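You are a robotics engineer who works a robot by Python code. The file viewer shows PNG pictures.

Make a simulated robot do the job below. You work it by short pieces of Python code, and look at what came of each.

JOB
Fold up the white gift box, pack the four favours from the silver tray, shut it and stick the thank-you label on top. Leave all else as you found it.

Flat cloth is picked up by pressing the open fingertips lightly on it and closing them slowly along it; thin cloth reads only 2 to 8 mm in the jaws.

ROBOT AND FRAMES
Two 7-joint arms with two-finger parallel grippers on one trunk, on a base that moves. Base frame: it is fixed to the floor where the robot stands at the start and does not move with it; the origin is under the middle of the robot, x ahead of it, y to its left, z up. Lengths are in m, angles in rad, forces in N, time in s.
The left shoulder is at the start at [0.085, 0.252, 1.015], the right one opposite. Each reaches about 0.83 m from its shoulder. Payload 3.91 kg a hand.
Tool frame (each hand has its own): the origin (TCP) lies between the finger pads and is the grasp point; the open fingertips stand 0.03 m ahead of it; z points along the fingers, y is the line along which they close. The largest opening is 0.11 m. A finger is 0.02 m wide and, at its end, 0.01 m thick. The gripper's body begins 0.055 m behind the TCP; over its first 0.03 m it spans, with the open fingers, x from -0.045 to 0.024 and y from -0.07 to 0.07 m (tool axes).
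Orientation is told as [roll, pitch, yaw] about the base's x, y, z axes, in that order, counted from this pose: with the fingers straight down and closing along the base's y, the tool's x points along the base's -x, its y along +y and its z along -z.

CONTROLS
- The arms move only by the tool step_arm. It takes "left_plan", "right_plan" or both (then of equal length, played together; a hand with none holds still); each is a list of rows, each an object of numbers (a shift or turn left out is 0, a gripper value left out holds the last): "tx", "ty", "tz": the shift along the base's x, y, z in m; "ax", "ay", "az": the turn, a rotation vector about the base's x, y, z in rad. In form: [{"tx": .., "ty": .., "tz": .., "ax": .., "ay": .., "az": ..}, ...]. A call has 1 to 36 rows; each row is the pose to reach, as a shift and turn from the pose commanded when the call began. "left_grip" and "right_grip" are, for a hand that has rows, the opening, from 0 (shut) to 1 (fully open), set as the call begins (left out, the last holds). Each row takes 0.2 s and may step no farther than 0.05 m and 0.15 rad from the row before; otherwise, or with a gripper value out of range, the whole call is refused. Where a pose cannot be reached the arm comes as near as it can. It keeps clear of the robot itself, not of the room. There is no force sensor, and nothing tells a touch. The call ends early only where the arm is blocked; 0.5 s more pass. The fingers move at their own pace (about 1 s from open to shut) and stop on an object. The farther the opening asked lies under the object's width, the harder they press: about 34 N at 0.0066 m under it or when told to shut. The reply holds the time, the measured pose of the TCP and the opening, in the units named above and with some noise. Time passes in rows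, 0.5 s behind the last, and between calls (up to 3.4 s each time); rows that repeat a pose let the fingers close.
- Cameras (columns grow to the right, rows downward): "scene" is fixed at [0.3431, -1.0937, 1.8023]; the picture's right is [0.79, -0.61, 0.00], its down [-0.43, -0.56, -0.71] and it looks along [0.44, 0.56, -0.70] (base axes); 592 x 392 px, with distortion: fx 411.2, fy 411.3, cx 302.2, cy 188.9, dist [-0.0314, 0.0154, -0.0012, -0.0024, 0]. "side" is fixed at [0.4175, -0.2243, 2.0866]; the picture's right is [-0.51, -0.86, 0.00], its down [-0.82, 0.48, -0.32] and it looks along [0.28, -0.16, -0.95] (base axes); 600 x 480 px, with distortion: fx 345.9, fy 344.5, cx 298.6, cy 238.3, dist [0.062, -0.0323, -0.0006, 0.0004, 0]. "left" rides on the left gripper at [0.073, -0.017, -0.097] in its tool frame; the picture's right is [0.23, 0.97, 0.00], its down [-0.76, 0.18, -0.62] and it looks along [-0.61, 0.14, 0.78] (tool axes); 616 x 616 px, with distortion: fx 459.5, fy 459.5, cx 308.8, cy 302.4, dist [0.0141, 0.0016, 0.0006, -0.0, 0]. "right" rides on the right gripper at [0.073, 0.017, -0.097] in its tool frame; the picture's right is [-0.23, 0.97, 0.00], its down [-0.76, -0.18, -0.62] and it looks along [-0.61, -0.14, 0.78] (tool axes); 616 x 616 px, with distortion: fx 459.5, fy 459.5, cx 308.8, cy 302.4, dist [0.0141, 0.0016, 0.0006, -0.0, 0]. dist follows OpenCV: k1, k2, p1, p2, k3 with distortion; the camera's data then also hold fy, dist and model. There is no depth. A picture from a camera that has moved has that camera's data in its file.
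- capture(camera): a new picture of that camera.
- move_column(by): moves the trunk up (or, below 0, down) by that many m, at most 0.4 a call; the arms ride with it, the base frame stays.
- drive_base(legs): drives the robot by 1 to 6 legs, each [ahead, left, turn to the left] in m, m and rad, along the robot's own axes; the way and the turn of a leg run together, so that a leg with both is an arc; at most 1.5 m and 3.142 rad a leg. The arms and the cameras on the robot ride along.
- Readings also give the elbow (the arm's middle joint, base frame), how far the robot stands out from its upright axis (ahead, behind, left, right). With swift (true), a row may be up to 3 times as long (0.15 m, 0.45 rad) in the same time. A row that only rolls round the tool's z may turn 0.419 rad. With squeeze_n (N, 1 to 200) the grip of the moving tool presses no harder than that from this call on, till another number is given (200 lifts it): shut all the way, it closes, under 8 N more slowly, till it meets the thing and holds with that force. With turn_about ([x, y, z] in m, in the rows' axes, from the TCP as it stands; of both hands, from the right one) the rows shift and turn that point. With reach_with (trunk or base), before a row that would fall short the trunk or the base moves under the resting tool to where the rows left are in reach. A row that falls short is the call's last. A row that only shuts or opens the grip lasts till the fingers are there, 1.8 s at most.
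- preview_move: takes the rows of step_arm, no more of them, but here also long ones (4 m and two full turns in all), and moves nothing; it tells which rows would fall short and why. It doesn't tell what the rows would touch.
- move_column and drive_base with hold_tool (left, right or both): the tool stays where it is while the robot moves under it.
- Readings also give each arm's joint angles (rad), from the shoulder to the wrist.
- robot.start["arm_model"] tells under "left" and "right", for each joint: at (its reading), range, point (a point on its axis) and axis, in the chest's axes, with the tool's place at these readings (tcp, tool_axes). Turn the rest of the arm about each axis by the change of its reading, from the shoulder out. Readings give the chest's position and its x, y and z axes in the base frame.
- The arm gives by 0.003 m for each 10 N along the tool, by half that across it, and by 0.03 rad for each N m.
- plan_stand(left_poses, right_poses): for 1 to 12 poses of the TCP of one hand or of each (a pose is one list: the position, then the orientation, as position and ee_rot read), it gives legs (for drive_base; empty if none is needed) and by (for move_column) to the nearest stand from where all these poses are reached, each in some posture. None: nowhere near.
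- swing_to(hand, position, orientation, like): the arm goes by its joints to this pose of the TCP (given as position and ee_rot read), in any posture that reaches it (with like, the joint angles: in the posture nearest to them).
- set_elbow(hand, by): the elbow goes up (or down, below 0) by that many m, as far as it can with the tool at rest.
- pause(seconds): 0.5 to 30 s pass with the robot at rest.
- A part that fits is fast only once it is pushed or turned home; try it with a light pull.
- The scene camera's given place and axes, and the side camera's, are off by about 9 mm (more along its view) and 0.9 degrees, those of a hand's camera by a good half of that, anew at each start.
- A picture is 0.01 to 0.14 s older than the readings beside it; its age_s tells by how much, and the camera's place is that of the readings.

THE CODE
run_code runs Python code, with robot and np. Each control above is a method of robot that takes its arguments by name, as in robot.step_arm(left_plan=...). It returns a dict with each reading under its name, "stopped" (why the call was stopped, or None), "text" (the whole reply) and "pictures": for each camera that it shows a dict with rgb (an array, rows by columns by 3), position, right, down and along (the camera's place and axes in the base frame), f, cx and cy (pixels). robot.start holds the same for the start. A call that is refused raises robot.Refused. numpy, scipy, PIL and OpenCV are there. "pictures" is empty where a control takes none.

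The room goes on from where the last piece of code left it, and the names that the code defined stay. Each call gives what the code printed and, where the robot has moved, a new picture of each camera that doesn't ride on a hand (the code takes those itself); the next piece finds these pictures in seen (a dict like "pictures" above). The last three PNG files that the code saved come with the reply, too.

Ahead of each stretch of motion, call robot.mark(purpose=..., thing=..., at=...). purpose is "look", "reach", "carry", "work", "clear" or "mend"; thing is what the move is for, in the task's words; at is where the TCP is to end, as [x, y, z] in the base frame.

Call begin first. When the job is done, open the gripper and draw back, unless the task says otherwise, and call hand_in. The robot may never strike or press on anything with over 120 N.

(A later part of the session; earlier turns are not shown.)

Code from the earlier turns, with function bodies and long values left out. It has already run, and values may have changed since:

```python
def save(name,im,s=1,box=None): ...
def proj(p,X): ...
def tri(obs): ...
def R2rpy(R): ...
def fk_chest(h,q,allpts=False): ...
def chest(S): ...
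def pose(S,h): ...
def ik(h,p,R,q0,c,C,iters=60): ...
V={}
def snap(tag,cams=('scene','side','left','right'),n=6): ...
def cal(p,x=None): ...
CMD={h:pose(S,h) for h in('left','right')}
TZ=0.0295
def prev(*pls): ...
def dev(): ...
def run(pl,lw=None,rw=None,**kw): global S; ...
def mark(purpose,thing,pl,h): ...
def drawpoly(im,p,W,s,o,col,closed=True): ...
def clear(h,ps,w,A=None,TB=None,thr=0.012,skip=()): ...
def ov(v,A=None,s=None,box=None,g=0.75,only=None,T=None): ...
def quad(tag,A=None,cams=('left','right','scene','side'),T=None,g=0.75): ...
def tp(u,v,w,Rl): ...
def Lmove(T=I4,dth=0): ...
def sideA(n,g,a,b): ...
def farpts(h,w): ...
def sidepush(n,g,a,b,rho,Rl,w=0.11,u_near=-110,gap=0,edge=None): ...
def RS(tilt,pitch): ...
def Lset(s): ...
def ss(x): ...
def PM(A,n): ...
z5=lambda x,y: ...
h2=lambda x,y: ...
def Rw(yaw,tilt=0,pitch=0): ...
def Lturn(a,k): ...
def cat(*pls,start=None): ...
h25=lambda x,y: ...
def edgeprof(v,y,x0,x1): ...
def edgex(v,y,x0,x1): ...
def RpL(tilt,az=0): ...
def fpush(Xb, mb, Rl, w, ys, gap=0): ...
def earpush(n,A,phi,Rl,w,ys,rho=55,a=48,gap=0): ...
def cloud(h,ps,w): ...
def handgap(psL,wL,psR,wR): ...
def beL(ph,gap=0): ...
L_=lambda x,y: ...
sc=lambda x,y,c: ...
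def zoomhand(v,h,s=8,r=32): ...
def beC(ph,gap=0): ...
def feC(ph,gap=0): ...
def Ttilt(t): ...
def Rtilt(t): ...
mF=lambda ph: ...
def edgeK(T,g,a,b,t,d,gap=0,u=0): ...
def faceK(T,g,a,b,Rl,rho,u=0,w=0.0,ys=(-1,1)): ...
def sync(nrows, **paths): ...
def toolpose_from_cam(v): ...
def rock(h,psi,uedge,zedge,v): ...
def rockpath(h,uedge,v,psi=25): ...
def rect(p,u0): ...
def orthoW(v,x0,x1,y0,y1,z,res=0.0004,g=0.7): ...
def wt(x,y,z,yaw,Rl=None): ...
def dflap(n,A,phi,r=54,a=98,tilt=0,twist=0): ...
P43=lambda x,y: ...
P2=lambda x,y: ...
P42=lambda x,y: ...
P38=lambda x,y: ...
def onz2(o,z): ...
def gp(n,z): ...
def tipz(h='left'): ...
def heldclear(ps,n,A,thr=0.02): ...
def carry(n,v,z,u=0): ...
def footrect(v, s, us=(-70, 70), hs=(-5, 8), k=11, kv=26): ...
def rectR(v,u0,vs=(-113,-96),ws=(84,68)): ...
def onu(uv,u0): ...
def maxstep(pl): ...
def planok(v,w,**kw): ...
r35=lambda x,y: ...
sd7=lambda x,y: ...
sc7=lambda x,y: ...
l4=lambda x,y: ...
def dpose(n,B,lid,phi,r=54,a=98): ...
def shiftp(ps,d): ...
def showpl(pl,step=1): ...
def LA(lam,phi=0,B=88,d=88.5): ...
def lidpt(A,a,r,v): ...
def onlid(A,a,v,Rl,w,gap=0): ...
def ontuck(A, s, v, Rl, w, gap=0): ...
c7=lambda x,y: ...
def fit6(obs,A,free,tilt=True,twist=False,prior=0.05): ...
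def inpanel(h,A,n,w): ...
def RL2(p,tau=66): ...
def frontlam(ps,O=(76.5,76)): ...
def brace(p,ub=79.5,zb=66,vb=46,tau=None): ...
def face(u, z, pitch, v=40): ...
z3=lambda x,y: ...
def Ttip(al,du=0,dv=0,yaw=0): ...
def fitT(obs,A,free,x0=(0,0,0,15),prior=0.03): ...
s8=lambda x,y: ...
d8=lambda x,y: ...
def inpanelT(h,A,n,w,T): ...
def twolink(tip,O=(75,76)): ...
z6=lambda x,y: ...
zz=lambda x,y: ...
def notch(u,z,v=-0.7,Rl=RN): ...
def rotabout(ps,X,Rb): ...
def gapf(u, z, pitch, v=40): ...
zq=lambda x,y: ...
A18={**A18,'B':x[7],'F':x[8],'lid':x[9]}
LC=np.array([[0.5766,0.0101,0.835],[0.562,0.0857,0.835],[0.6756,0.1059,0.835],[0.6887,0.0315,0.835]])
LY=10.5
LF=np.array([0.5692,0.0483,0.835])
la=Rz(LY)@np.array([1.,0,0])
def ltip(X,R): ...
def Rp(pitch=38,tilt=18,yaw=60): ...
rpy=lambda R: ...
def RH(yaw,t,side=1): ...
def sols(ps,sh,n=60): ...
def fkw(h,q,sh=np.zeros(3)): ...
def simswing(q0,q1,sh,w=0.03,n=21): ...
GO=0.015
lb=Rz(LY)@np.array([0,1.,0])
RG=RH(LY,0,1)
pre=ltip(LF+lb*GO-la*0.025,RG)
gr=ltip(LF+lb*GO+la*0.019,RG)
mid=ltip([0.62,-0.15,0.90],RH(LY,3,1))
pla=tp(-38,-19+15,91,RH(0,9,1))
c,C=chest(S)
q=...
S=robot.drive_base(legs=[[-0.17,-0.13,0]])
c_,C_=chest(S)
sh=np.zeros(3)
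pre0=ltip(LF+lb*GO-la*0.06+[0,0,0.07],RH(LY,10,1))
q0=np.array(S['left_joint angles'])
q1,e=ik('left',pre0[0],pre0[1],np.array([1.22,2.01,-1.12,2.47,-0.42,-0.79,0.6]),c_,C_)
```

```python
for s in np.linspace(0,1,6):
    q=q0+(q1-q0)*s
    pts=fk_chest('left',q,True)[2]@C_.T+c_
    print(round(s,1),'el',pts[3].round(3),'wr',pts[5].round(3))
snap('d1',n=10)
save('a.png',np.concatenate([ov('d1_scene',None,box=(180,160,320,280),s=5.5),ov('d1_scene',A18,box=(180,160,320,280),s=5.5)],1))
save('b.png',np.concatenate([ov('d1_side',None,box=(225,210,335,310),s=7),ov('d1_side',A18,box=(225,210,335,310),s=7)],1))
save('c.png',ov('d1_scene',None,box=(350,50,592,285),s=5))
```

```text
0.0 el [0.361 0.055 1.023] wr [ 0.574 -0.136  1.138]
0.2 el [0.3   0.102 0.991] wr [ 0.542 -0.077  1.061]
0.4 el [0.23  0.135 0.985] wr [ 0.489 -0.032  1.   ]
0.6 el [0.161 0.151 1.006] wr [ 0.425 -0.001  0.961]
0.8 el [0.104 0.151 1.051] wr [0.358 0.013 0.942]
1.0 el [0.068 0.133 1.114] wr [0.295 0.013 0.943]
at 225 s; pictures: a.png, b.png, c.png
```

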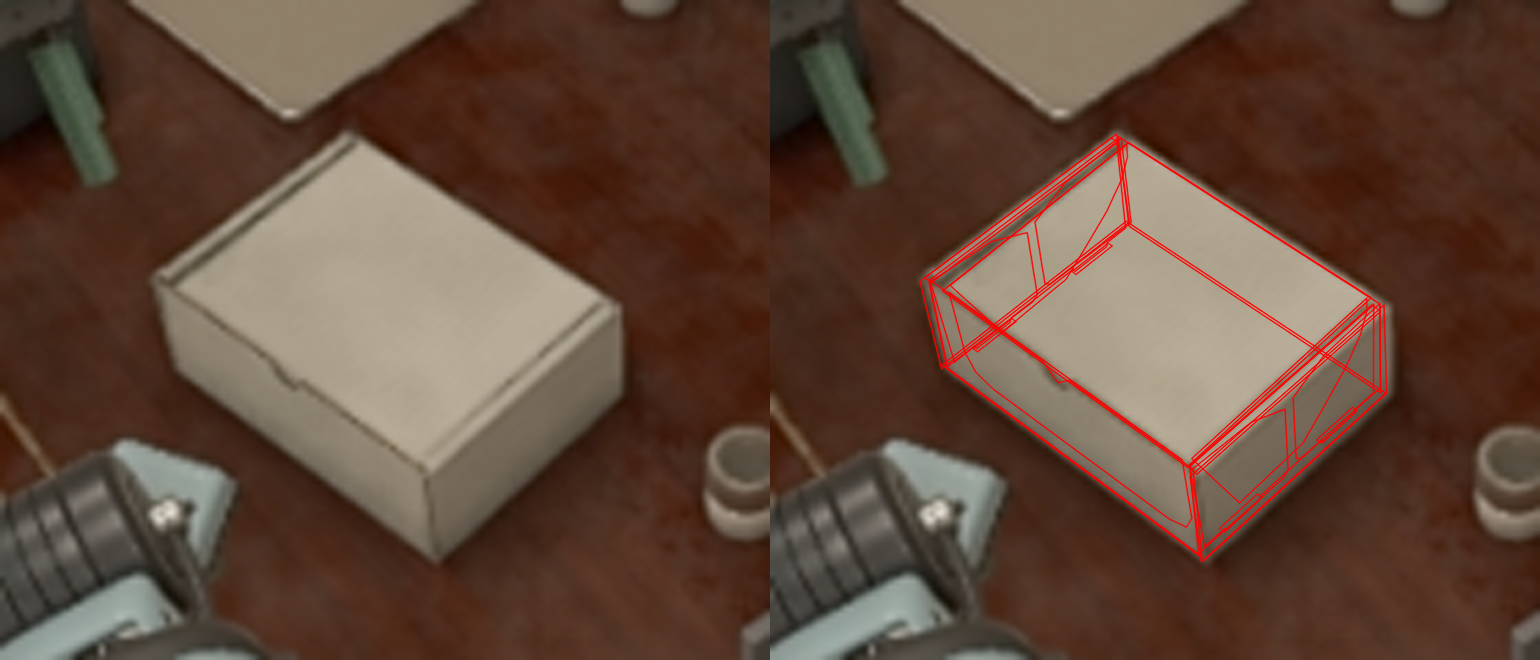

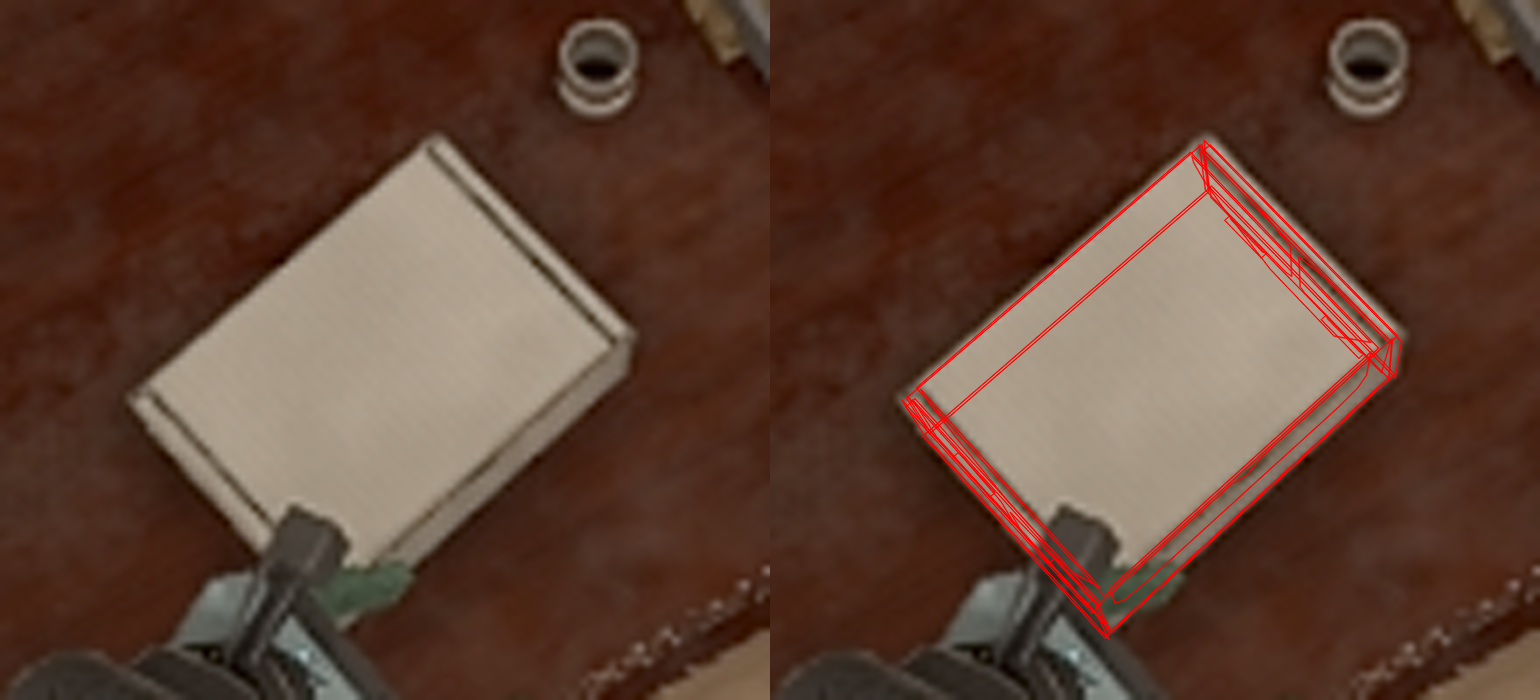

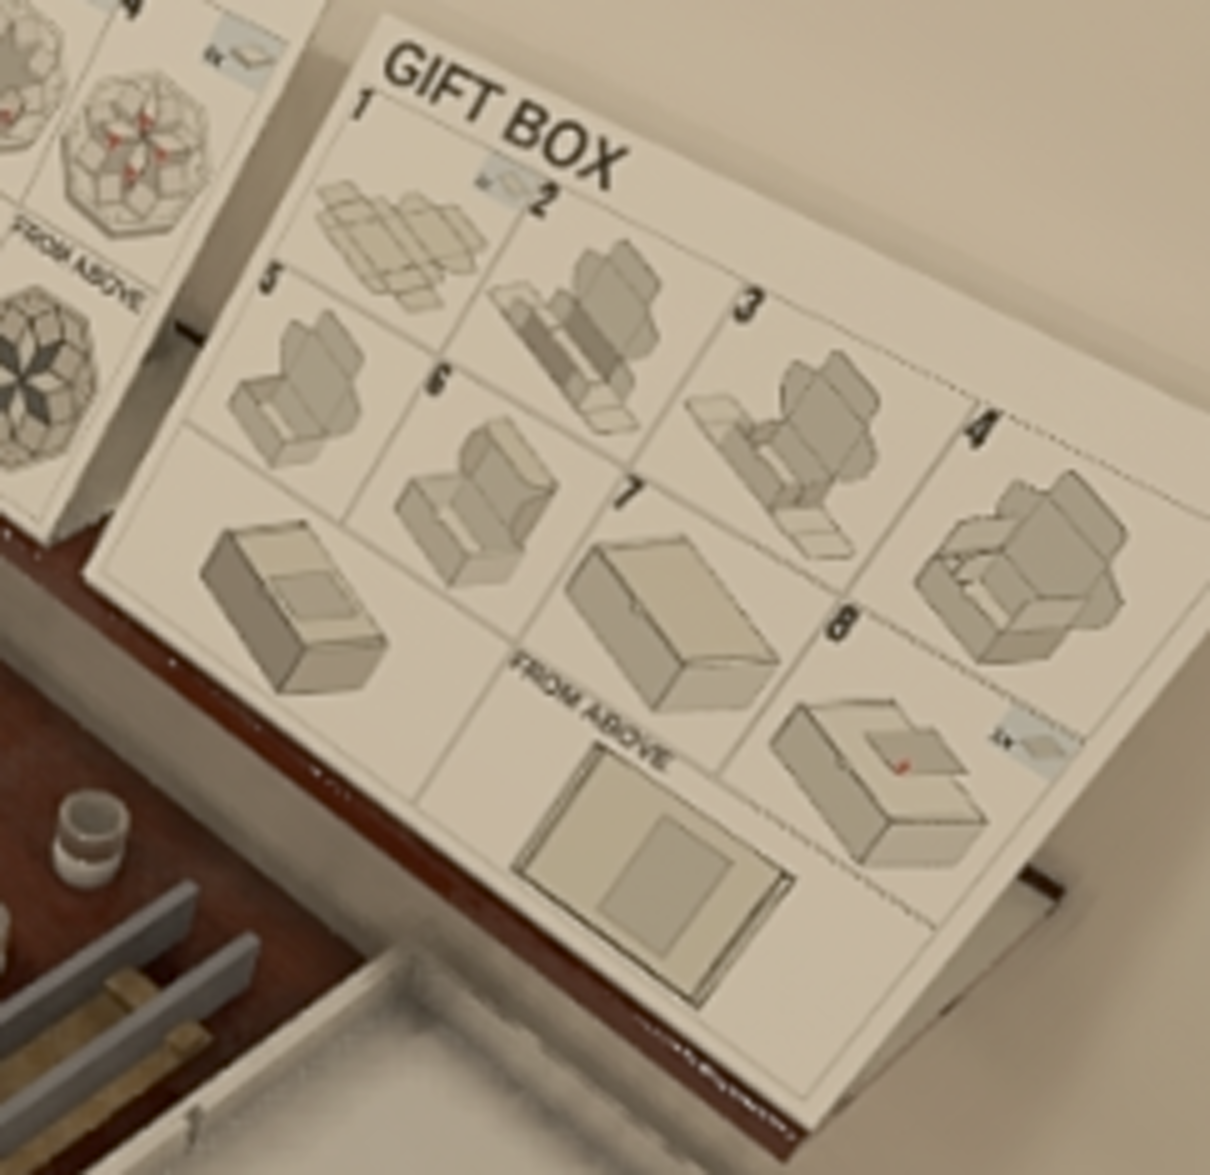

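```python
robot.mark(purpose='reach',thing='thank-you label',at=[float(x) for x in gr[0]])
try:
    S=robot.swing_to(hand='left',position=[float(x) for x in pre0[0]],orientation=[float(x) for x in R2rpy(pre0[1])],like=[float(x) for x in q1])
    print(S['text'])
    CMD['left']=pre0; dev()
    for h in('left','right'): CMD[h]=pose(S,h)
    snap('d2',n=6)
    quad('d2',None)
except robot.Refused as e:
    print('refused',e)
```

```text
t: 229.0
left_position: [0.4787, 0.0457, 0.9108]
left_ee_rot: [1.396, -0.001, -1.387]
left_gripper_width: 0.0777
left_joint angles: [1.255, 1.995, -1.185, 2.471, -0.485, -0.824, 0.614]
left_elbow: [0.0672, 0.1344, 1.1111]
right_position: [0.5082, -0.5223, 0.9571]
right_ee_rot: [-0.515, -0.171, 2.219]
right_gripper_width: 0.0296
right_joint angles: [2.56, 0.771, -1.656, 2.157, 1.653, -1.086, -0.744]
right_elbow: [0.364, -0.8976, 1.1103]
trunk travel left (down, up): [-0.274, 0.24]
robot x, y, heading: [0.0382, -0.4312, -0.003]
stands out: [0.511, 0.319, 0.638, 0.528]
chest position: [0.1072, -0.432, 1.0276]
chest axes: [[0.8205, -0.0029, -0.5716], [0.0036, 1.0, 0.0], [0.5716, -0.0021, 0.8205]]
  left box [-166.1  417.2  148.1] dev mm [-0.2 -1.1  0.7] rot [-0.001  0.     0.001] w 0.0777 q [ 1.25  2.   -1.18  2.47 -0.48 -0.82  0.61] el [0.07 0.13 1.11]
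  right box [-257.9 -144.1  194.4] dev mm [-0.2  0.  -0.3] rot [-0.001  0.003 -0.001] w 0.0296 q [ 2.56  0.77 -1.66  2.16  1.65 -1.09 -0.74] el [ 0.36 -0.9   1.11]
at 229 s; pictures: scene, side, a.png, b.png
```

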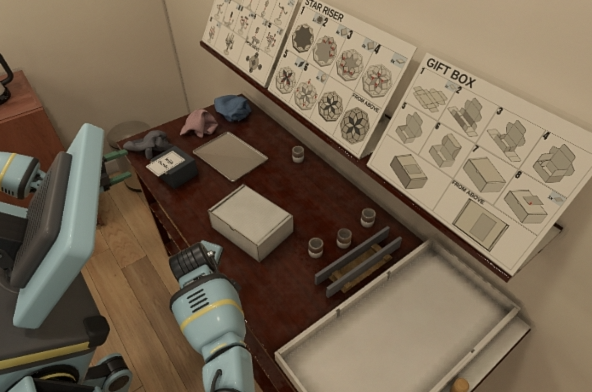

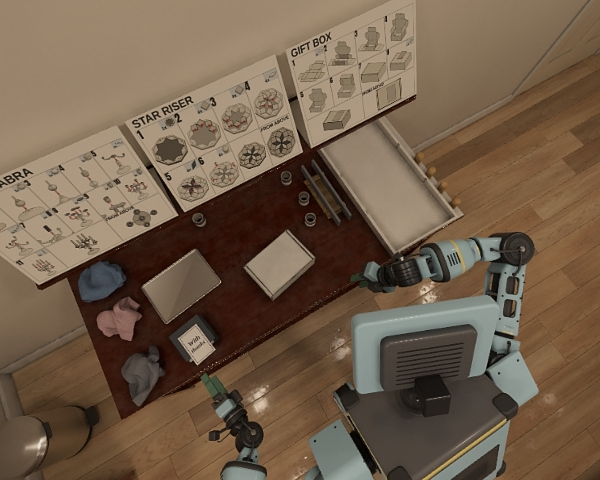

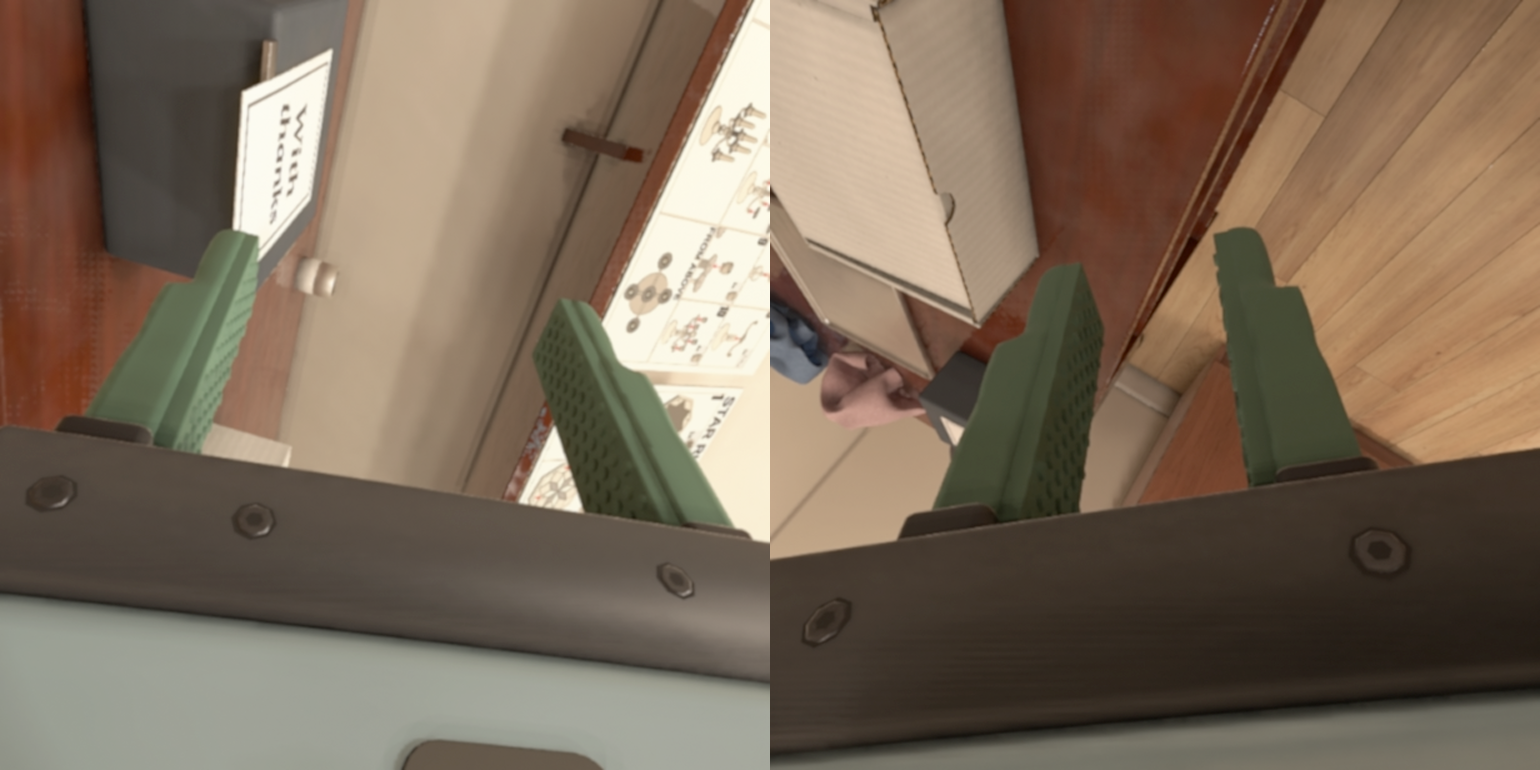

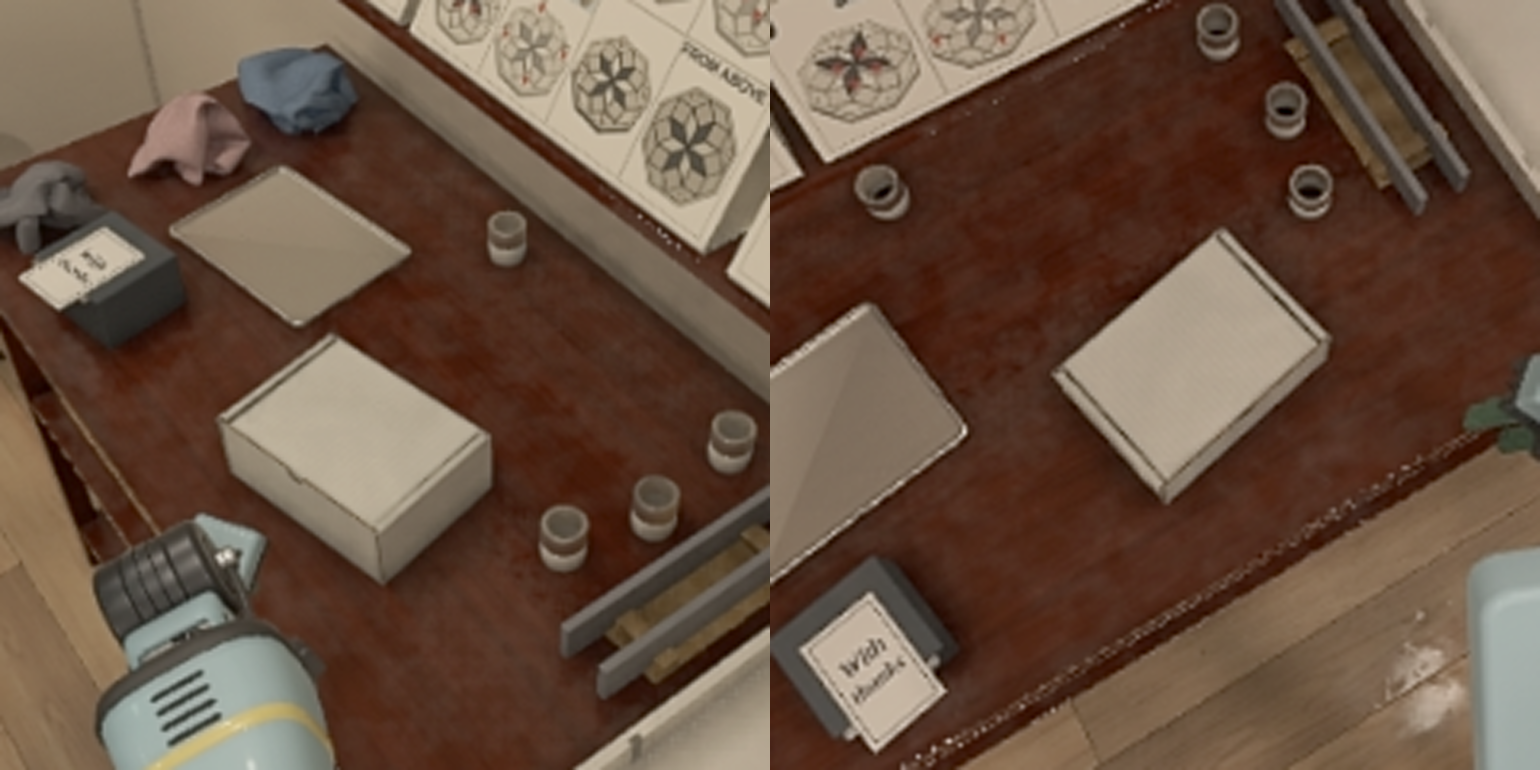

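```python
p=cal(V['d2_left'])
box=(160,20,300,240); s=5
im=ov('d2_left',None,box=box,s=s,g=1.0)
im2=im.copy()
drawpoly(im2,p,LC,s,np.array(box[:2]),(255,0,0))
save('a.png',np.concatenate([im,im2],1))
print(proj(p,LC))
```

```text
[[183.8485 232.06  ]
 [194.3803  69.5761]
 [264.4084  36.1007]
 [246.4238 156.3891]]
at 229 s; pictures: a.png
```

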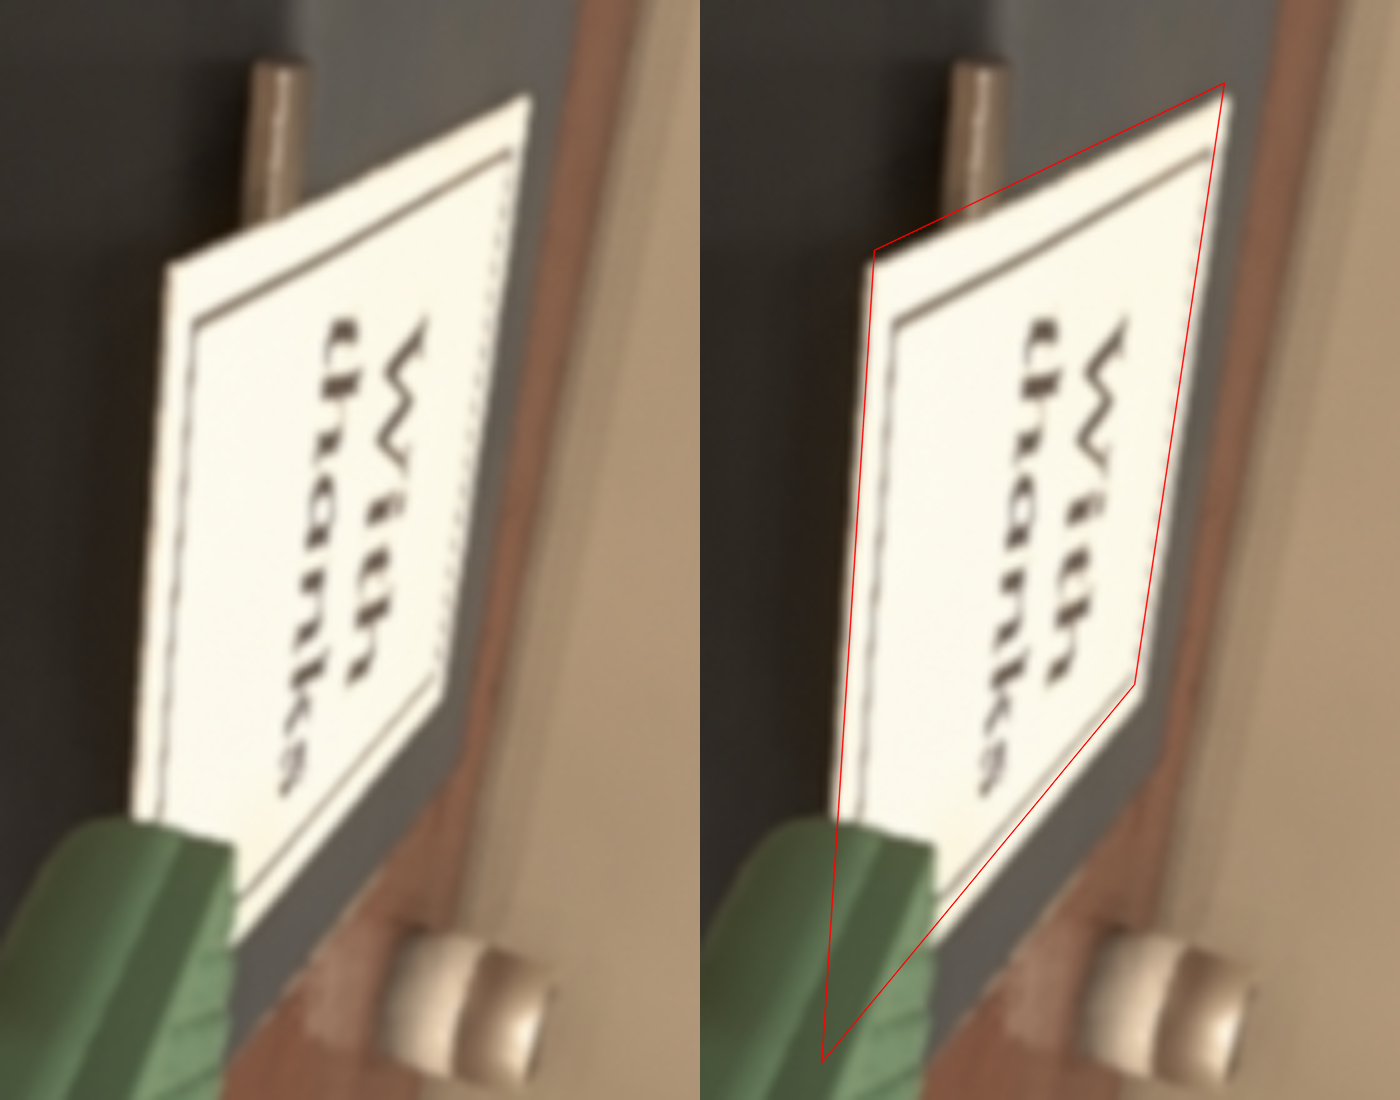

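```python
LF=LF-lb*0.001
pre=ltip(LF+lb*GO-la*0.020,RG)
via=ltip(LF+lb*GO-la*0.040+[0,0,0.008],RH(LY,1,1))
gr=ltip(LF+lb*GO+la*0.019,RG)
pl=planok(0.03,0.08,left=[via,pre])
prev(pl); clear('left',pl['left'],0.05,None,thr=0.03); showpl(pl) if False else None
print(len(pl['left']))
```

```text
rows [4] -> every row is in reach
left close: 
4
at 229 s; pictures: scene, side
```

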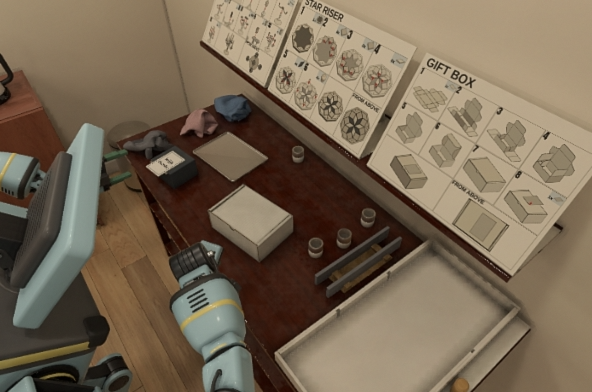

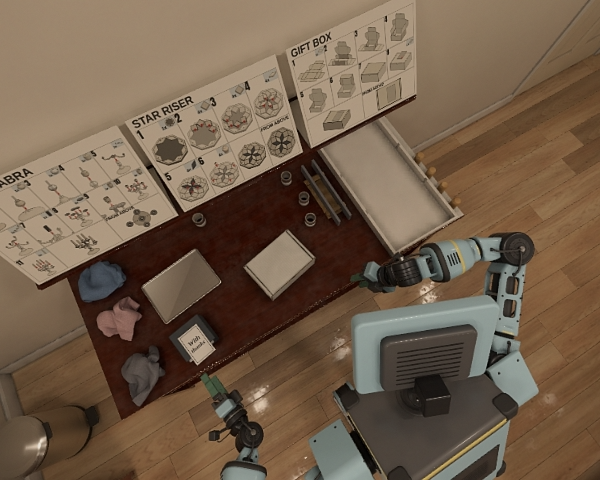

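```python
pl=planok(0.02,0.06,left=[via,pre])
robot.mark(purpose='reach',thing='thank-you label',at=[float(x) for x in gr[0]])
run(pl,lw=0.022)
snap('d3',cams=('left','side','scene'),n=6)
p=cal(V['d3_left'])
box=(150,0,500,400); s=2.2
im=ov('d3_left',None,box=box,s=s,g=0.7); im2=im.copy()
drawpoly(im2,p,LC-lb*0.001,s,np.array(box[:2]),(255,0,0))
save('a.png',np.concatenate([im,im2],1))
```

```text
EXTRA ["left joints allow a turn about the tool's z of: [3.665, -2.269]"]
t 230.6 chest [ 0.1074 -0.4318  1.0276]
  left box [-126.4  415.2   71.9] dev mm [-0.1 -0.8 -0.4] rot [-0.003 -0.003 -0.003] w 0.0222 q [ 1.22  1.67 -1.34  2.21 -0.88 -1.03  0.75] el [0.13 0.15 1.02]
  right box [-257.6 -144.1  194.5] dev mm [0.3 0.1 0.1] rot [-0.001 -0.001  0.001] w 0.0296 q [ 2.56  0.77 -1.66  2.16  1.65 -1.09 -0.74] el [ 0.36 -0.9   1.11]
at 231 s; pictures: scene, side, a.png
```

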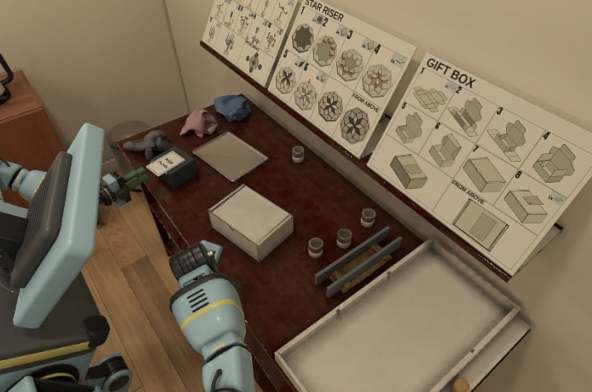

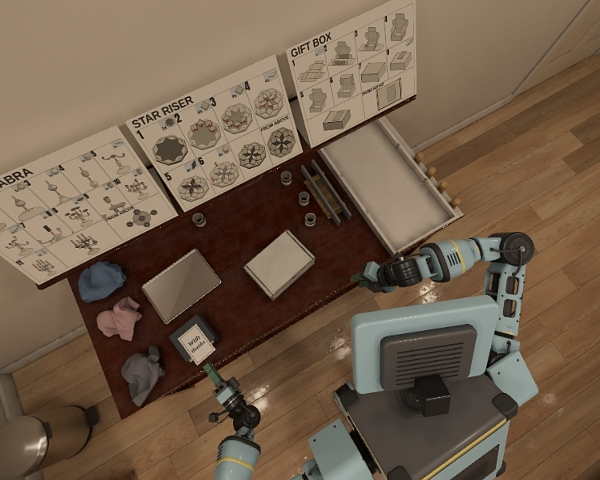

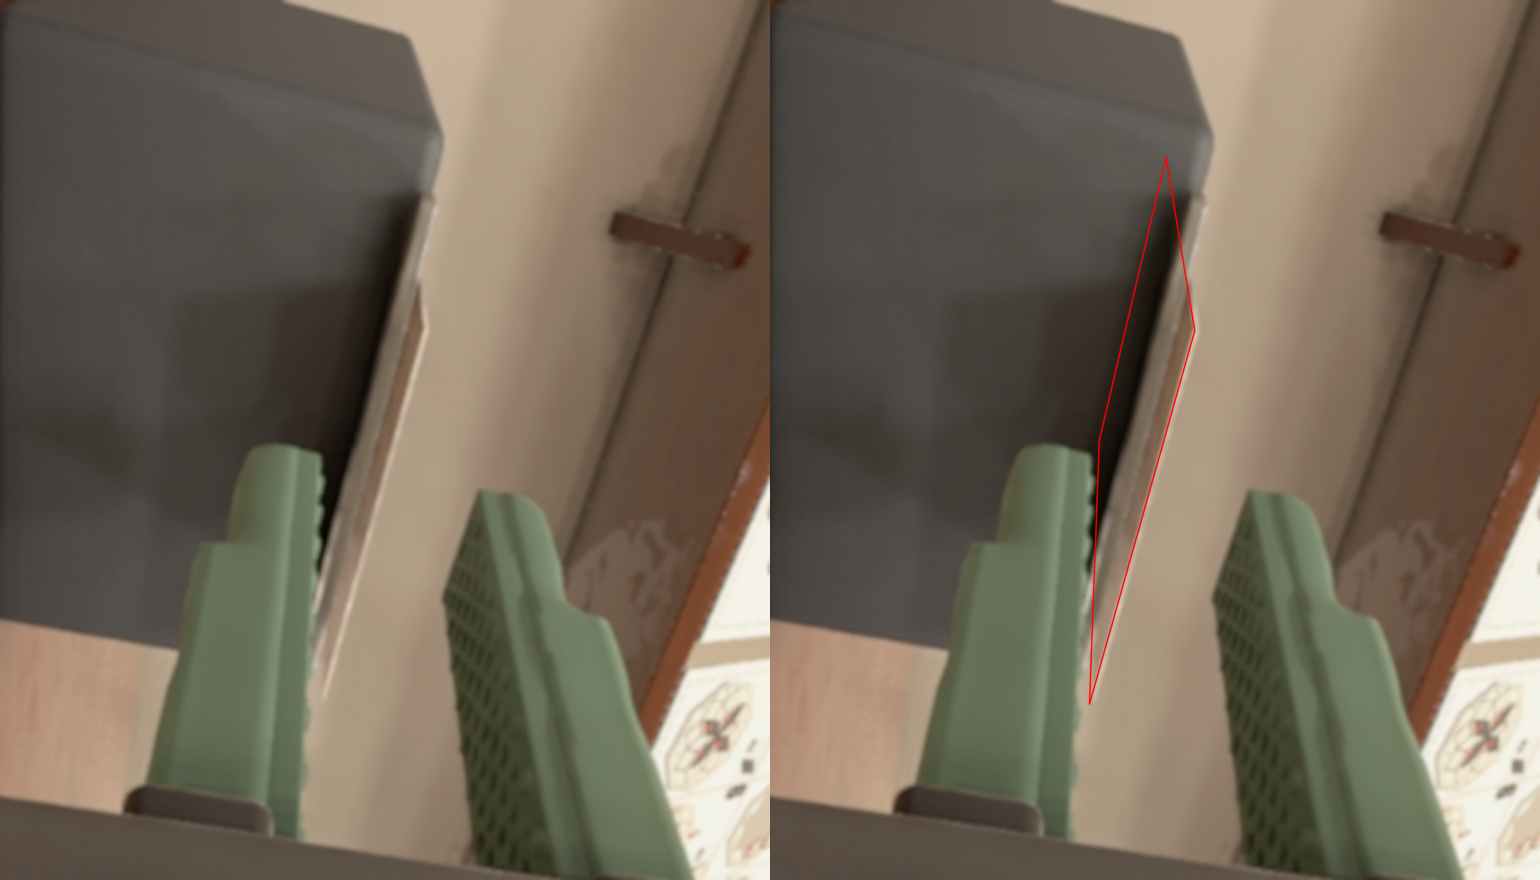

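```python
p2=cal(V['d2_left']); p3=cal(V['d3_left'])
def loc(X): return np.array([(X-LF)@la,(X-LF)@lb,X[2]-LF[2]])*1000
X,e=tri([(p2,np.array([215.6,32.2])),(p3,np.array([344.0,89.5]))]); print('bar end',loc(X).round(1),e)
X,e=tri([(p2,np.array([193.1,72.6])),(p3,np.array([344.2,149.5]))]); print('corner',loc(X).round(1),e)
X,e=tri([(p2,np.array([218.5,22])),(p3,np.array([349,60]))]); print('(approx) disp corner',loc(X).round(1),e)
save('a.png',np.concatenate([ov('d3_left',None,box=(300,40,380,180),s=7,g=0.7),ov('d2_left',None,box=(180,0,260,140),s=7,g=0.7)],1))
print(TZ)
```

```text
bar end [26.5 49.7 -1.3] [1.059094841971785, 1.2545848429851905]
corner [-1.9 38.6  0.2] [0.8063231748541129, 0.9697089991477418]
(approx) disp corner [30.7 55.9 -1.6] [8.217290588948975, 9.807184928350734]
0.0295
at 231 s; pictures: a.png
```

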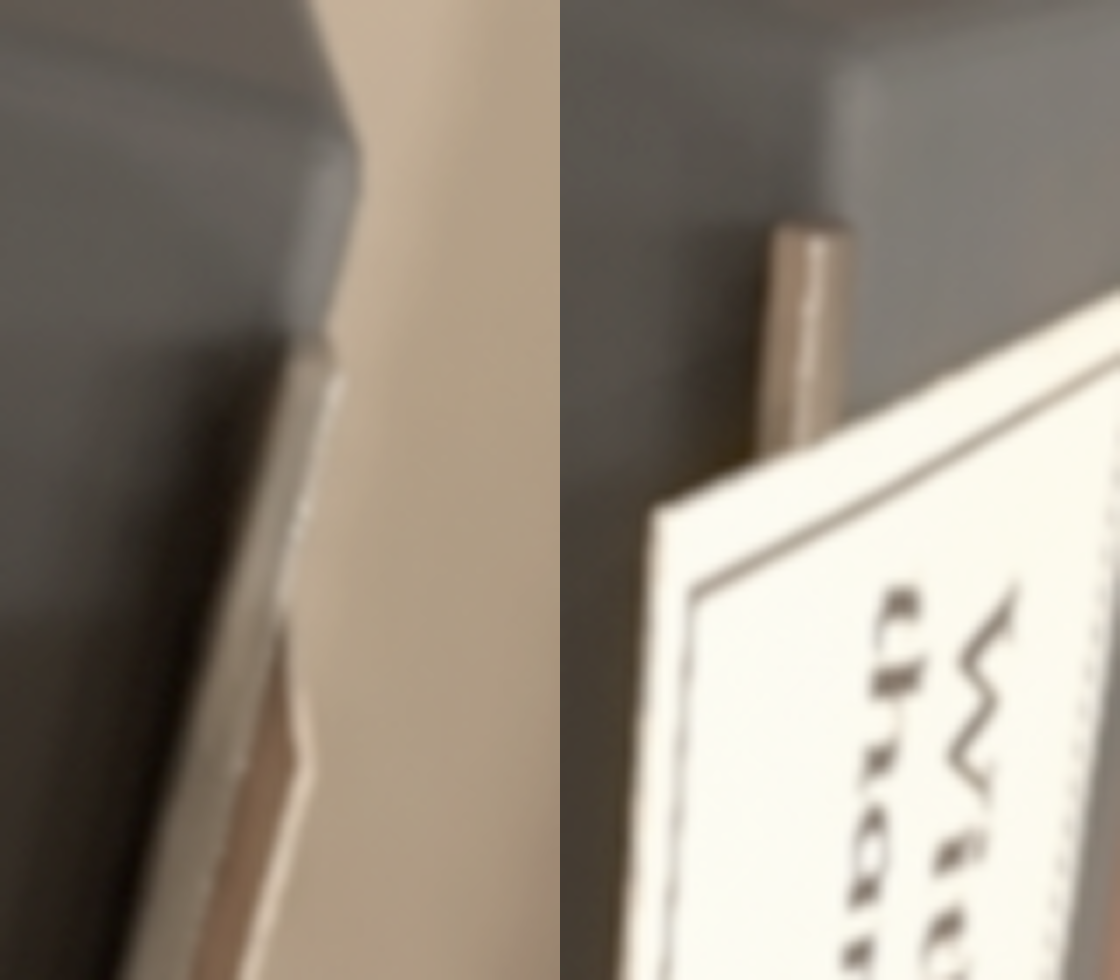

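```python
gr=ltip(LF+lb*GO+la*0.0185+[0,0,0.0006],RG)
pl=planok(0.011,0.06,left=[gr])
robot.mark(purpose='reach',thing='thank-you label',at=[float(x) for x in gr[0]])
run(pl)
run({'left':[gr]},lw=0.0)
snap('d4',cams=('left','side','scene'),n=6)
p=cal(V['d4_left'])
box=(150,0,500,400); s=2.2
im=ov('d4_left',None,box=box,s=s,g=0.7); im2=im.copy()
drawpoly(im2,p,LC-lb*0.001,s,np.array(box[:2]),(255,0,0))
save('a.png',np.concatenate([im,im2],1))
```

```text
EXTRA ["left joints allow a turn about the tool's z of: [3.665, -2.269]"]
t 231.9 chest [ 0.1073 -0.4319  1.0276]
  left box [-87.3 414.6  72.2] dev mm [ 0.5 -0.2 -0.7] rot [-0.003 -0.001 -0.003] w 0.0222 q [ 1.25  1.59 -1.28  2.11 -0.82 -0.94  0.71] el [0.15 0.15 1.  ]
  right box [-257.7 -144.2  194.5] dev mm [0.2 0.  0.1] rot [-0.001 -0.001  0.001] w 0.0296 q [ 2.56  0.77 -1.66  2.16  1.65 -1.09 -0.74] el [ 0.36 -0.9   1.11]
EXTRA ["left joints allow a turn about the tool's z of: [3.665, -2.269]"]
t 232.4 chest [ 0.1072 -0.432   1.0277]
  left box [-87.5 414.6  72.5] dev mm [ 0.3 -0.2 -0.4] rot [-0.003 -0.003 -0.002] w 0.0003 q [ 1.25  1.59 -1.28  2.11 -0.82 -0.94  0.71] el [0.15 0.15 1.  ]
  right box [-257.8 -144.1  194.5] dev mm [0.1 0.  0.1] rot [-0.001 -0.001  0.001] w 0.0296 q [ 2.56  0.77 -1.66  2.16  1.65 -1.09 -0.74] el [ 0.36 -0.9   1.11]
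at 232 s; pictures: scene, side, a.png
```

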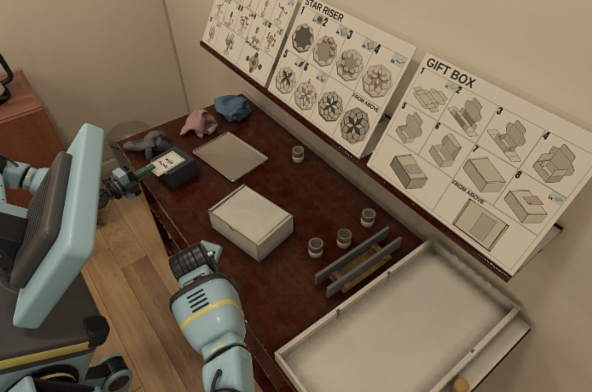

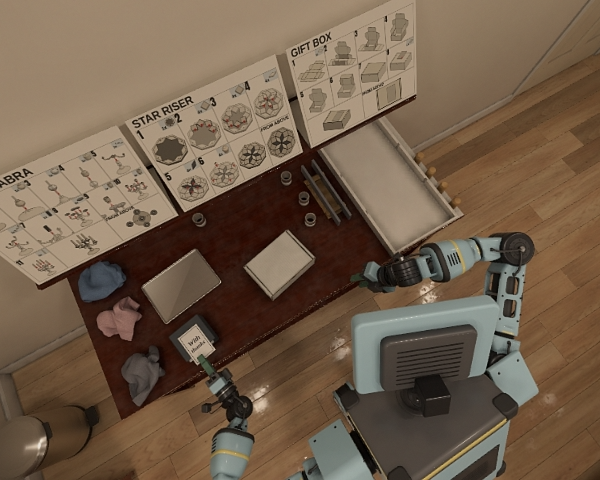

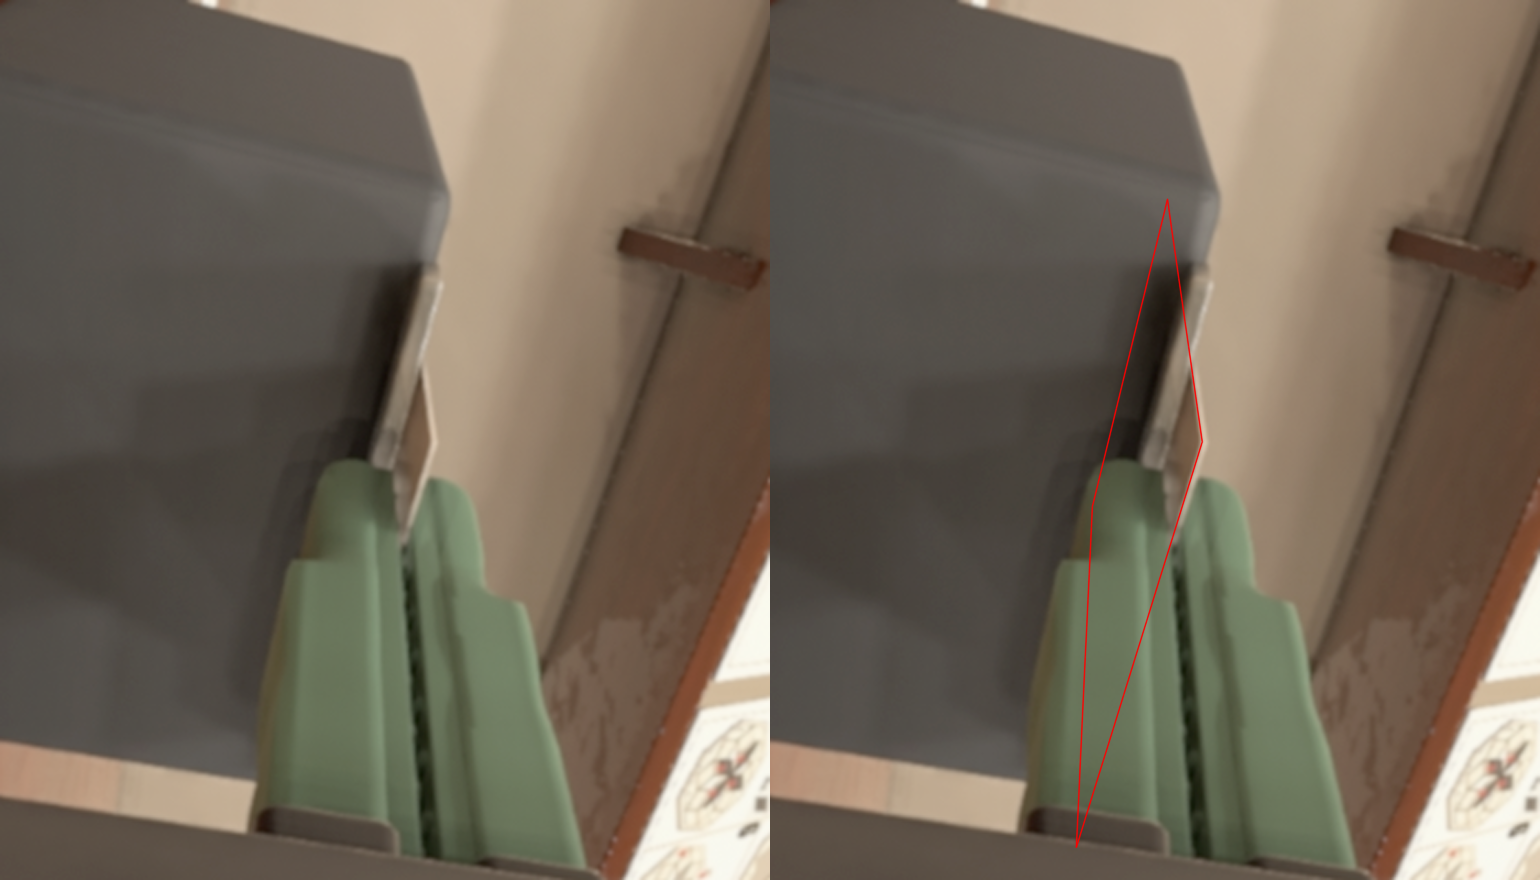

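```python
G0=LF+lb*GO+la*0.0185+[0,0,0.0006]
k1=ltip(G0+[0,0,0.010]-la*0.002,RH(LY,4,1))
k2=ltip(G0+[0,0,0.032]-la*0.008,RH(LY,6,1))
pl=sync([3,3],left=[k1,k2])
mark('work','thank-you label',pl,'left')
run(pl)
snap('d5',cams=('left','side','scene'),n=6)
p=cal(V['d5_left'])
save('a.png',np.concatenate([ov('d5_left',None,box=(100,0,500,400),s=2,g=0.7),ov('d5_scene',None,box=(120,120,220,220),s=8)],1))
save('b.png',np.concatenate([ov('d4_side',None,box=(150,300,250,400),s=7),ov('d5_side',None,box=(150,300,250,400),s=7)],1))
```

```text
EXTRA ["left joints allow a turn about the tool's z of: [3.665, -2.443]"]
t 234.1 chest [ 0.1073 -0.4319  1.0276]
  left box [-94.3 415.3 108.3] dev mm [1.2 0.5 0.3] rot [-0.001 -0.002  0.001] w 0.0002 q [ 1.29  1.7  -1.2   2.22 -0.56 -0.83  0.55] el [0.12 0.15 1.03]
  right box [-257.8 -144.1  194.5] dev mm [0.1 0.  0.1] rot [-0.001 -0.001  0.001] w 0.0296 q [ 2.56  0.77 -1.66  2.16  1.65 -1.09 -0.74] el [ 0.36 -0.9   1.11]
at 234 s; pictures: scene, side, a.png, b.png
```

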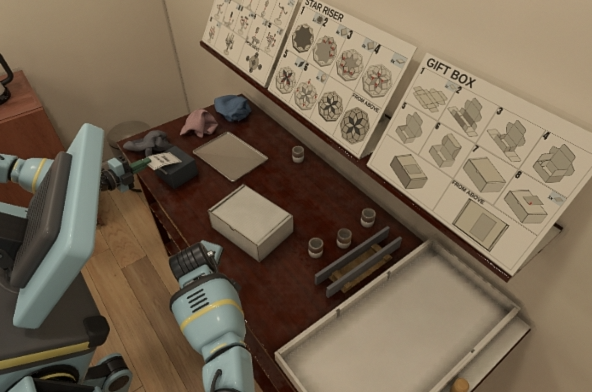

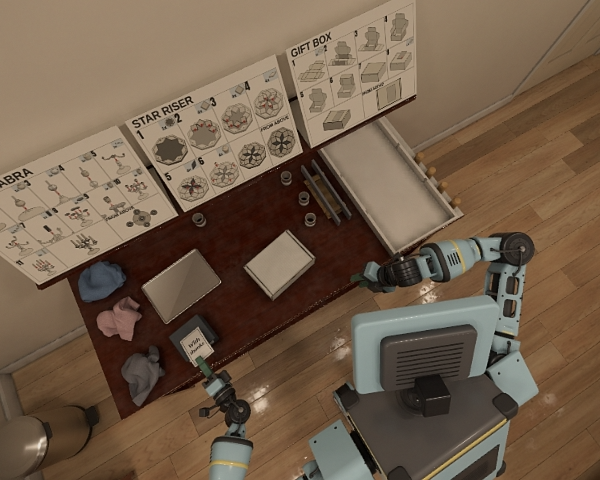

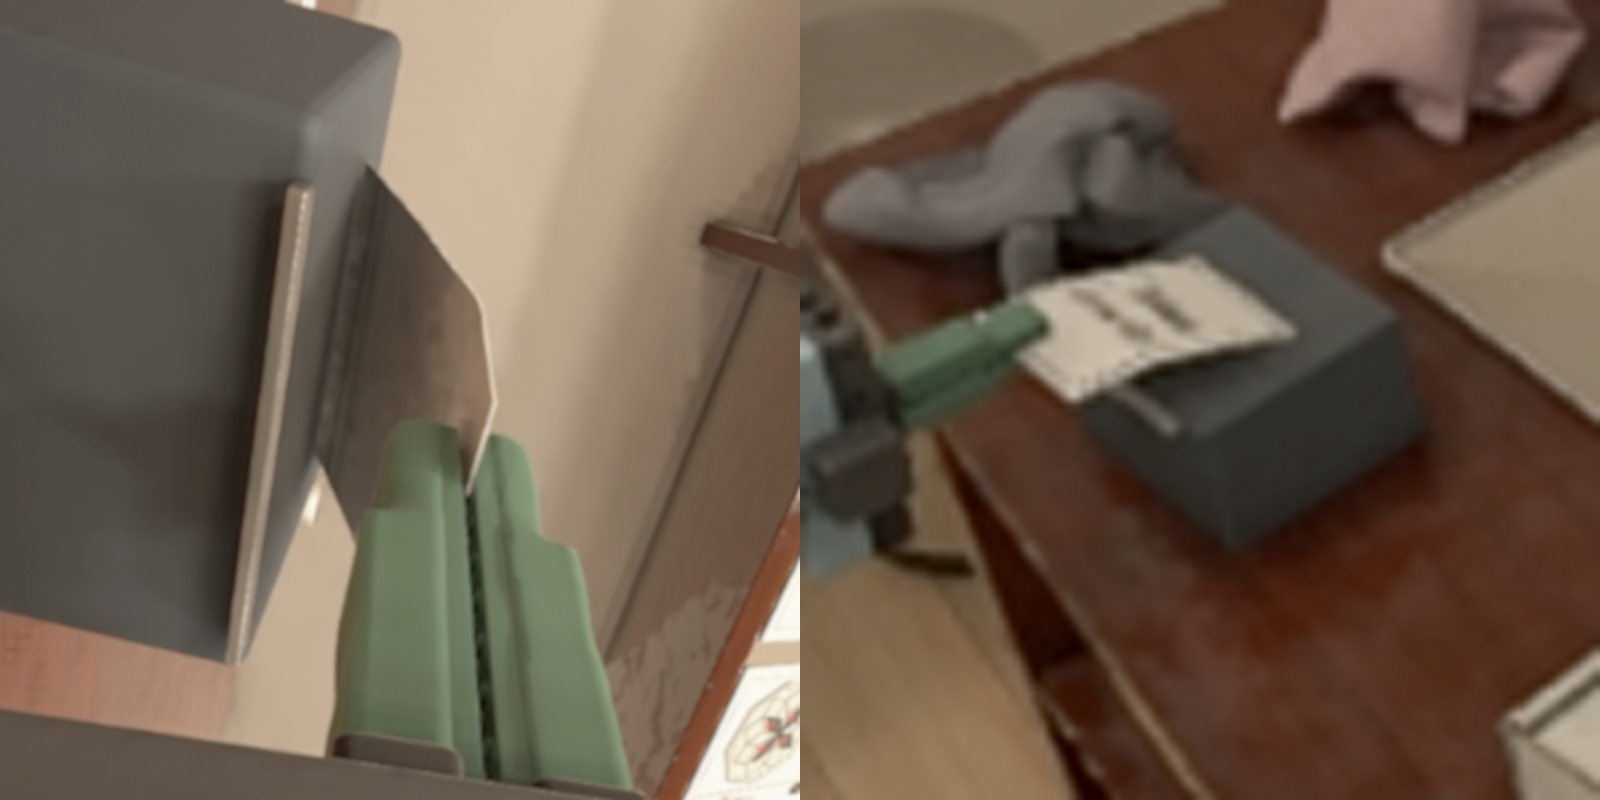

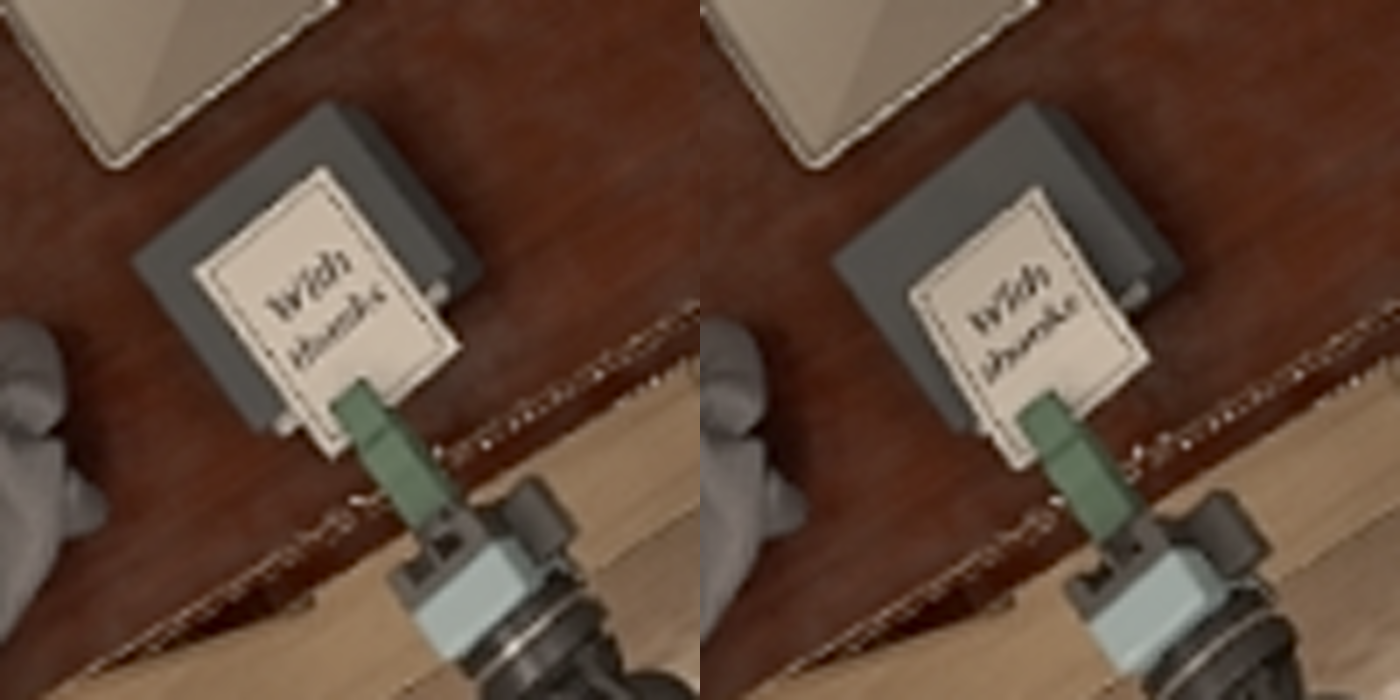

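```python
pS,pD,pL=cal(V['d5_scene']),cal(V['d5_side']),cal(V['d5_left'])
h=0.5
obs={'fr':[(pS,(182.1,161.6)),(pD,(197.9,326.4)),(pL,(258.5,227.5))],'fl':[(pS,(169.8,152.1)),(pD,(179.7,342.1)),(pL,(283.5,81.5))],
'nr':[(pS,(154,170.3)),(pD,(214.6,351.1))],'nl':[(pS,(142.3,159.4)),(pD,(195.4,367.4)),(pL,(347.5,201.5))]}
pT,RT=pose(S,'left'); tipw=pT+RT[:,2]*TZ
for k,o in obs.items():
    X,e=tri([(p,np.array(uv)-0.5) for p,uv in o]); print(k,loc(X).round(1),'tool',((X-tipw)@RT*1000).round(1),np.round(e,1))
print('tip',loc(tipw).round(1))
save('a.png',ov('d5_left',None,box=(230,50,380,290),s=5,g=0.55))
```

```text
fr [101.4 -37.5   1.8] tool [-52.8 -21.8  92.4] [0.2 0.4 1.5]
fl [101.7  38.7   1.4] tool [ 23.5 -22.1  92.7] [0.3 0.5 2.3]
nr [ -6.3 -36.6  32.4] tool [-51.8  -2.4 -17.9] [0. 0.]
nl [-4.4 38.2 35.3] tool [ 23.    0.7 -16.3] [0.6 0.7 2. ]
tip [11.7 15.3 33. ]
at 234 s; pictures: a.png
```

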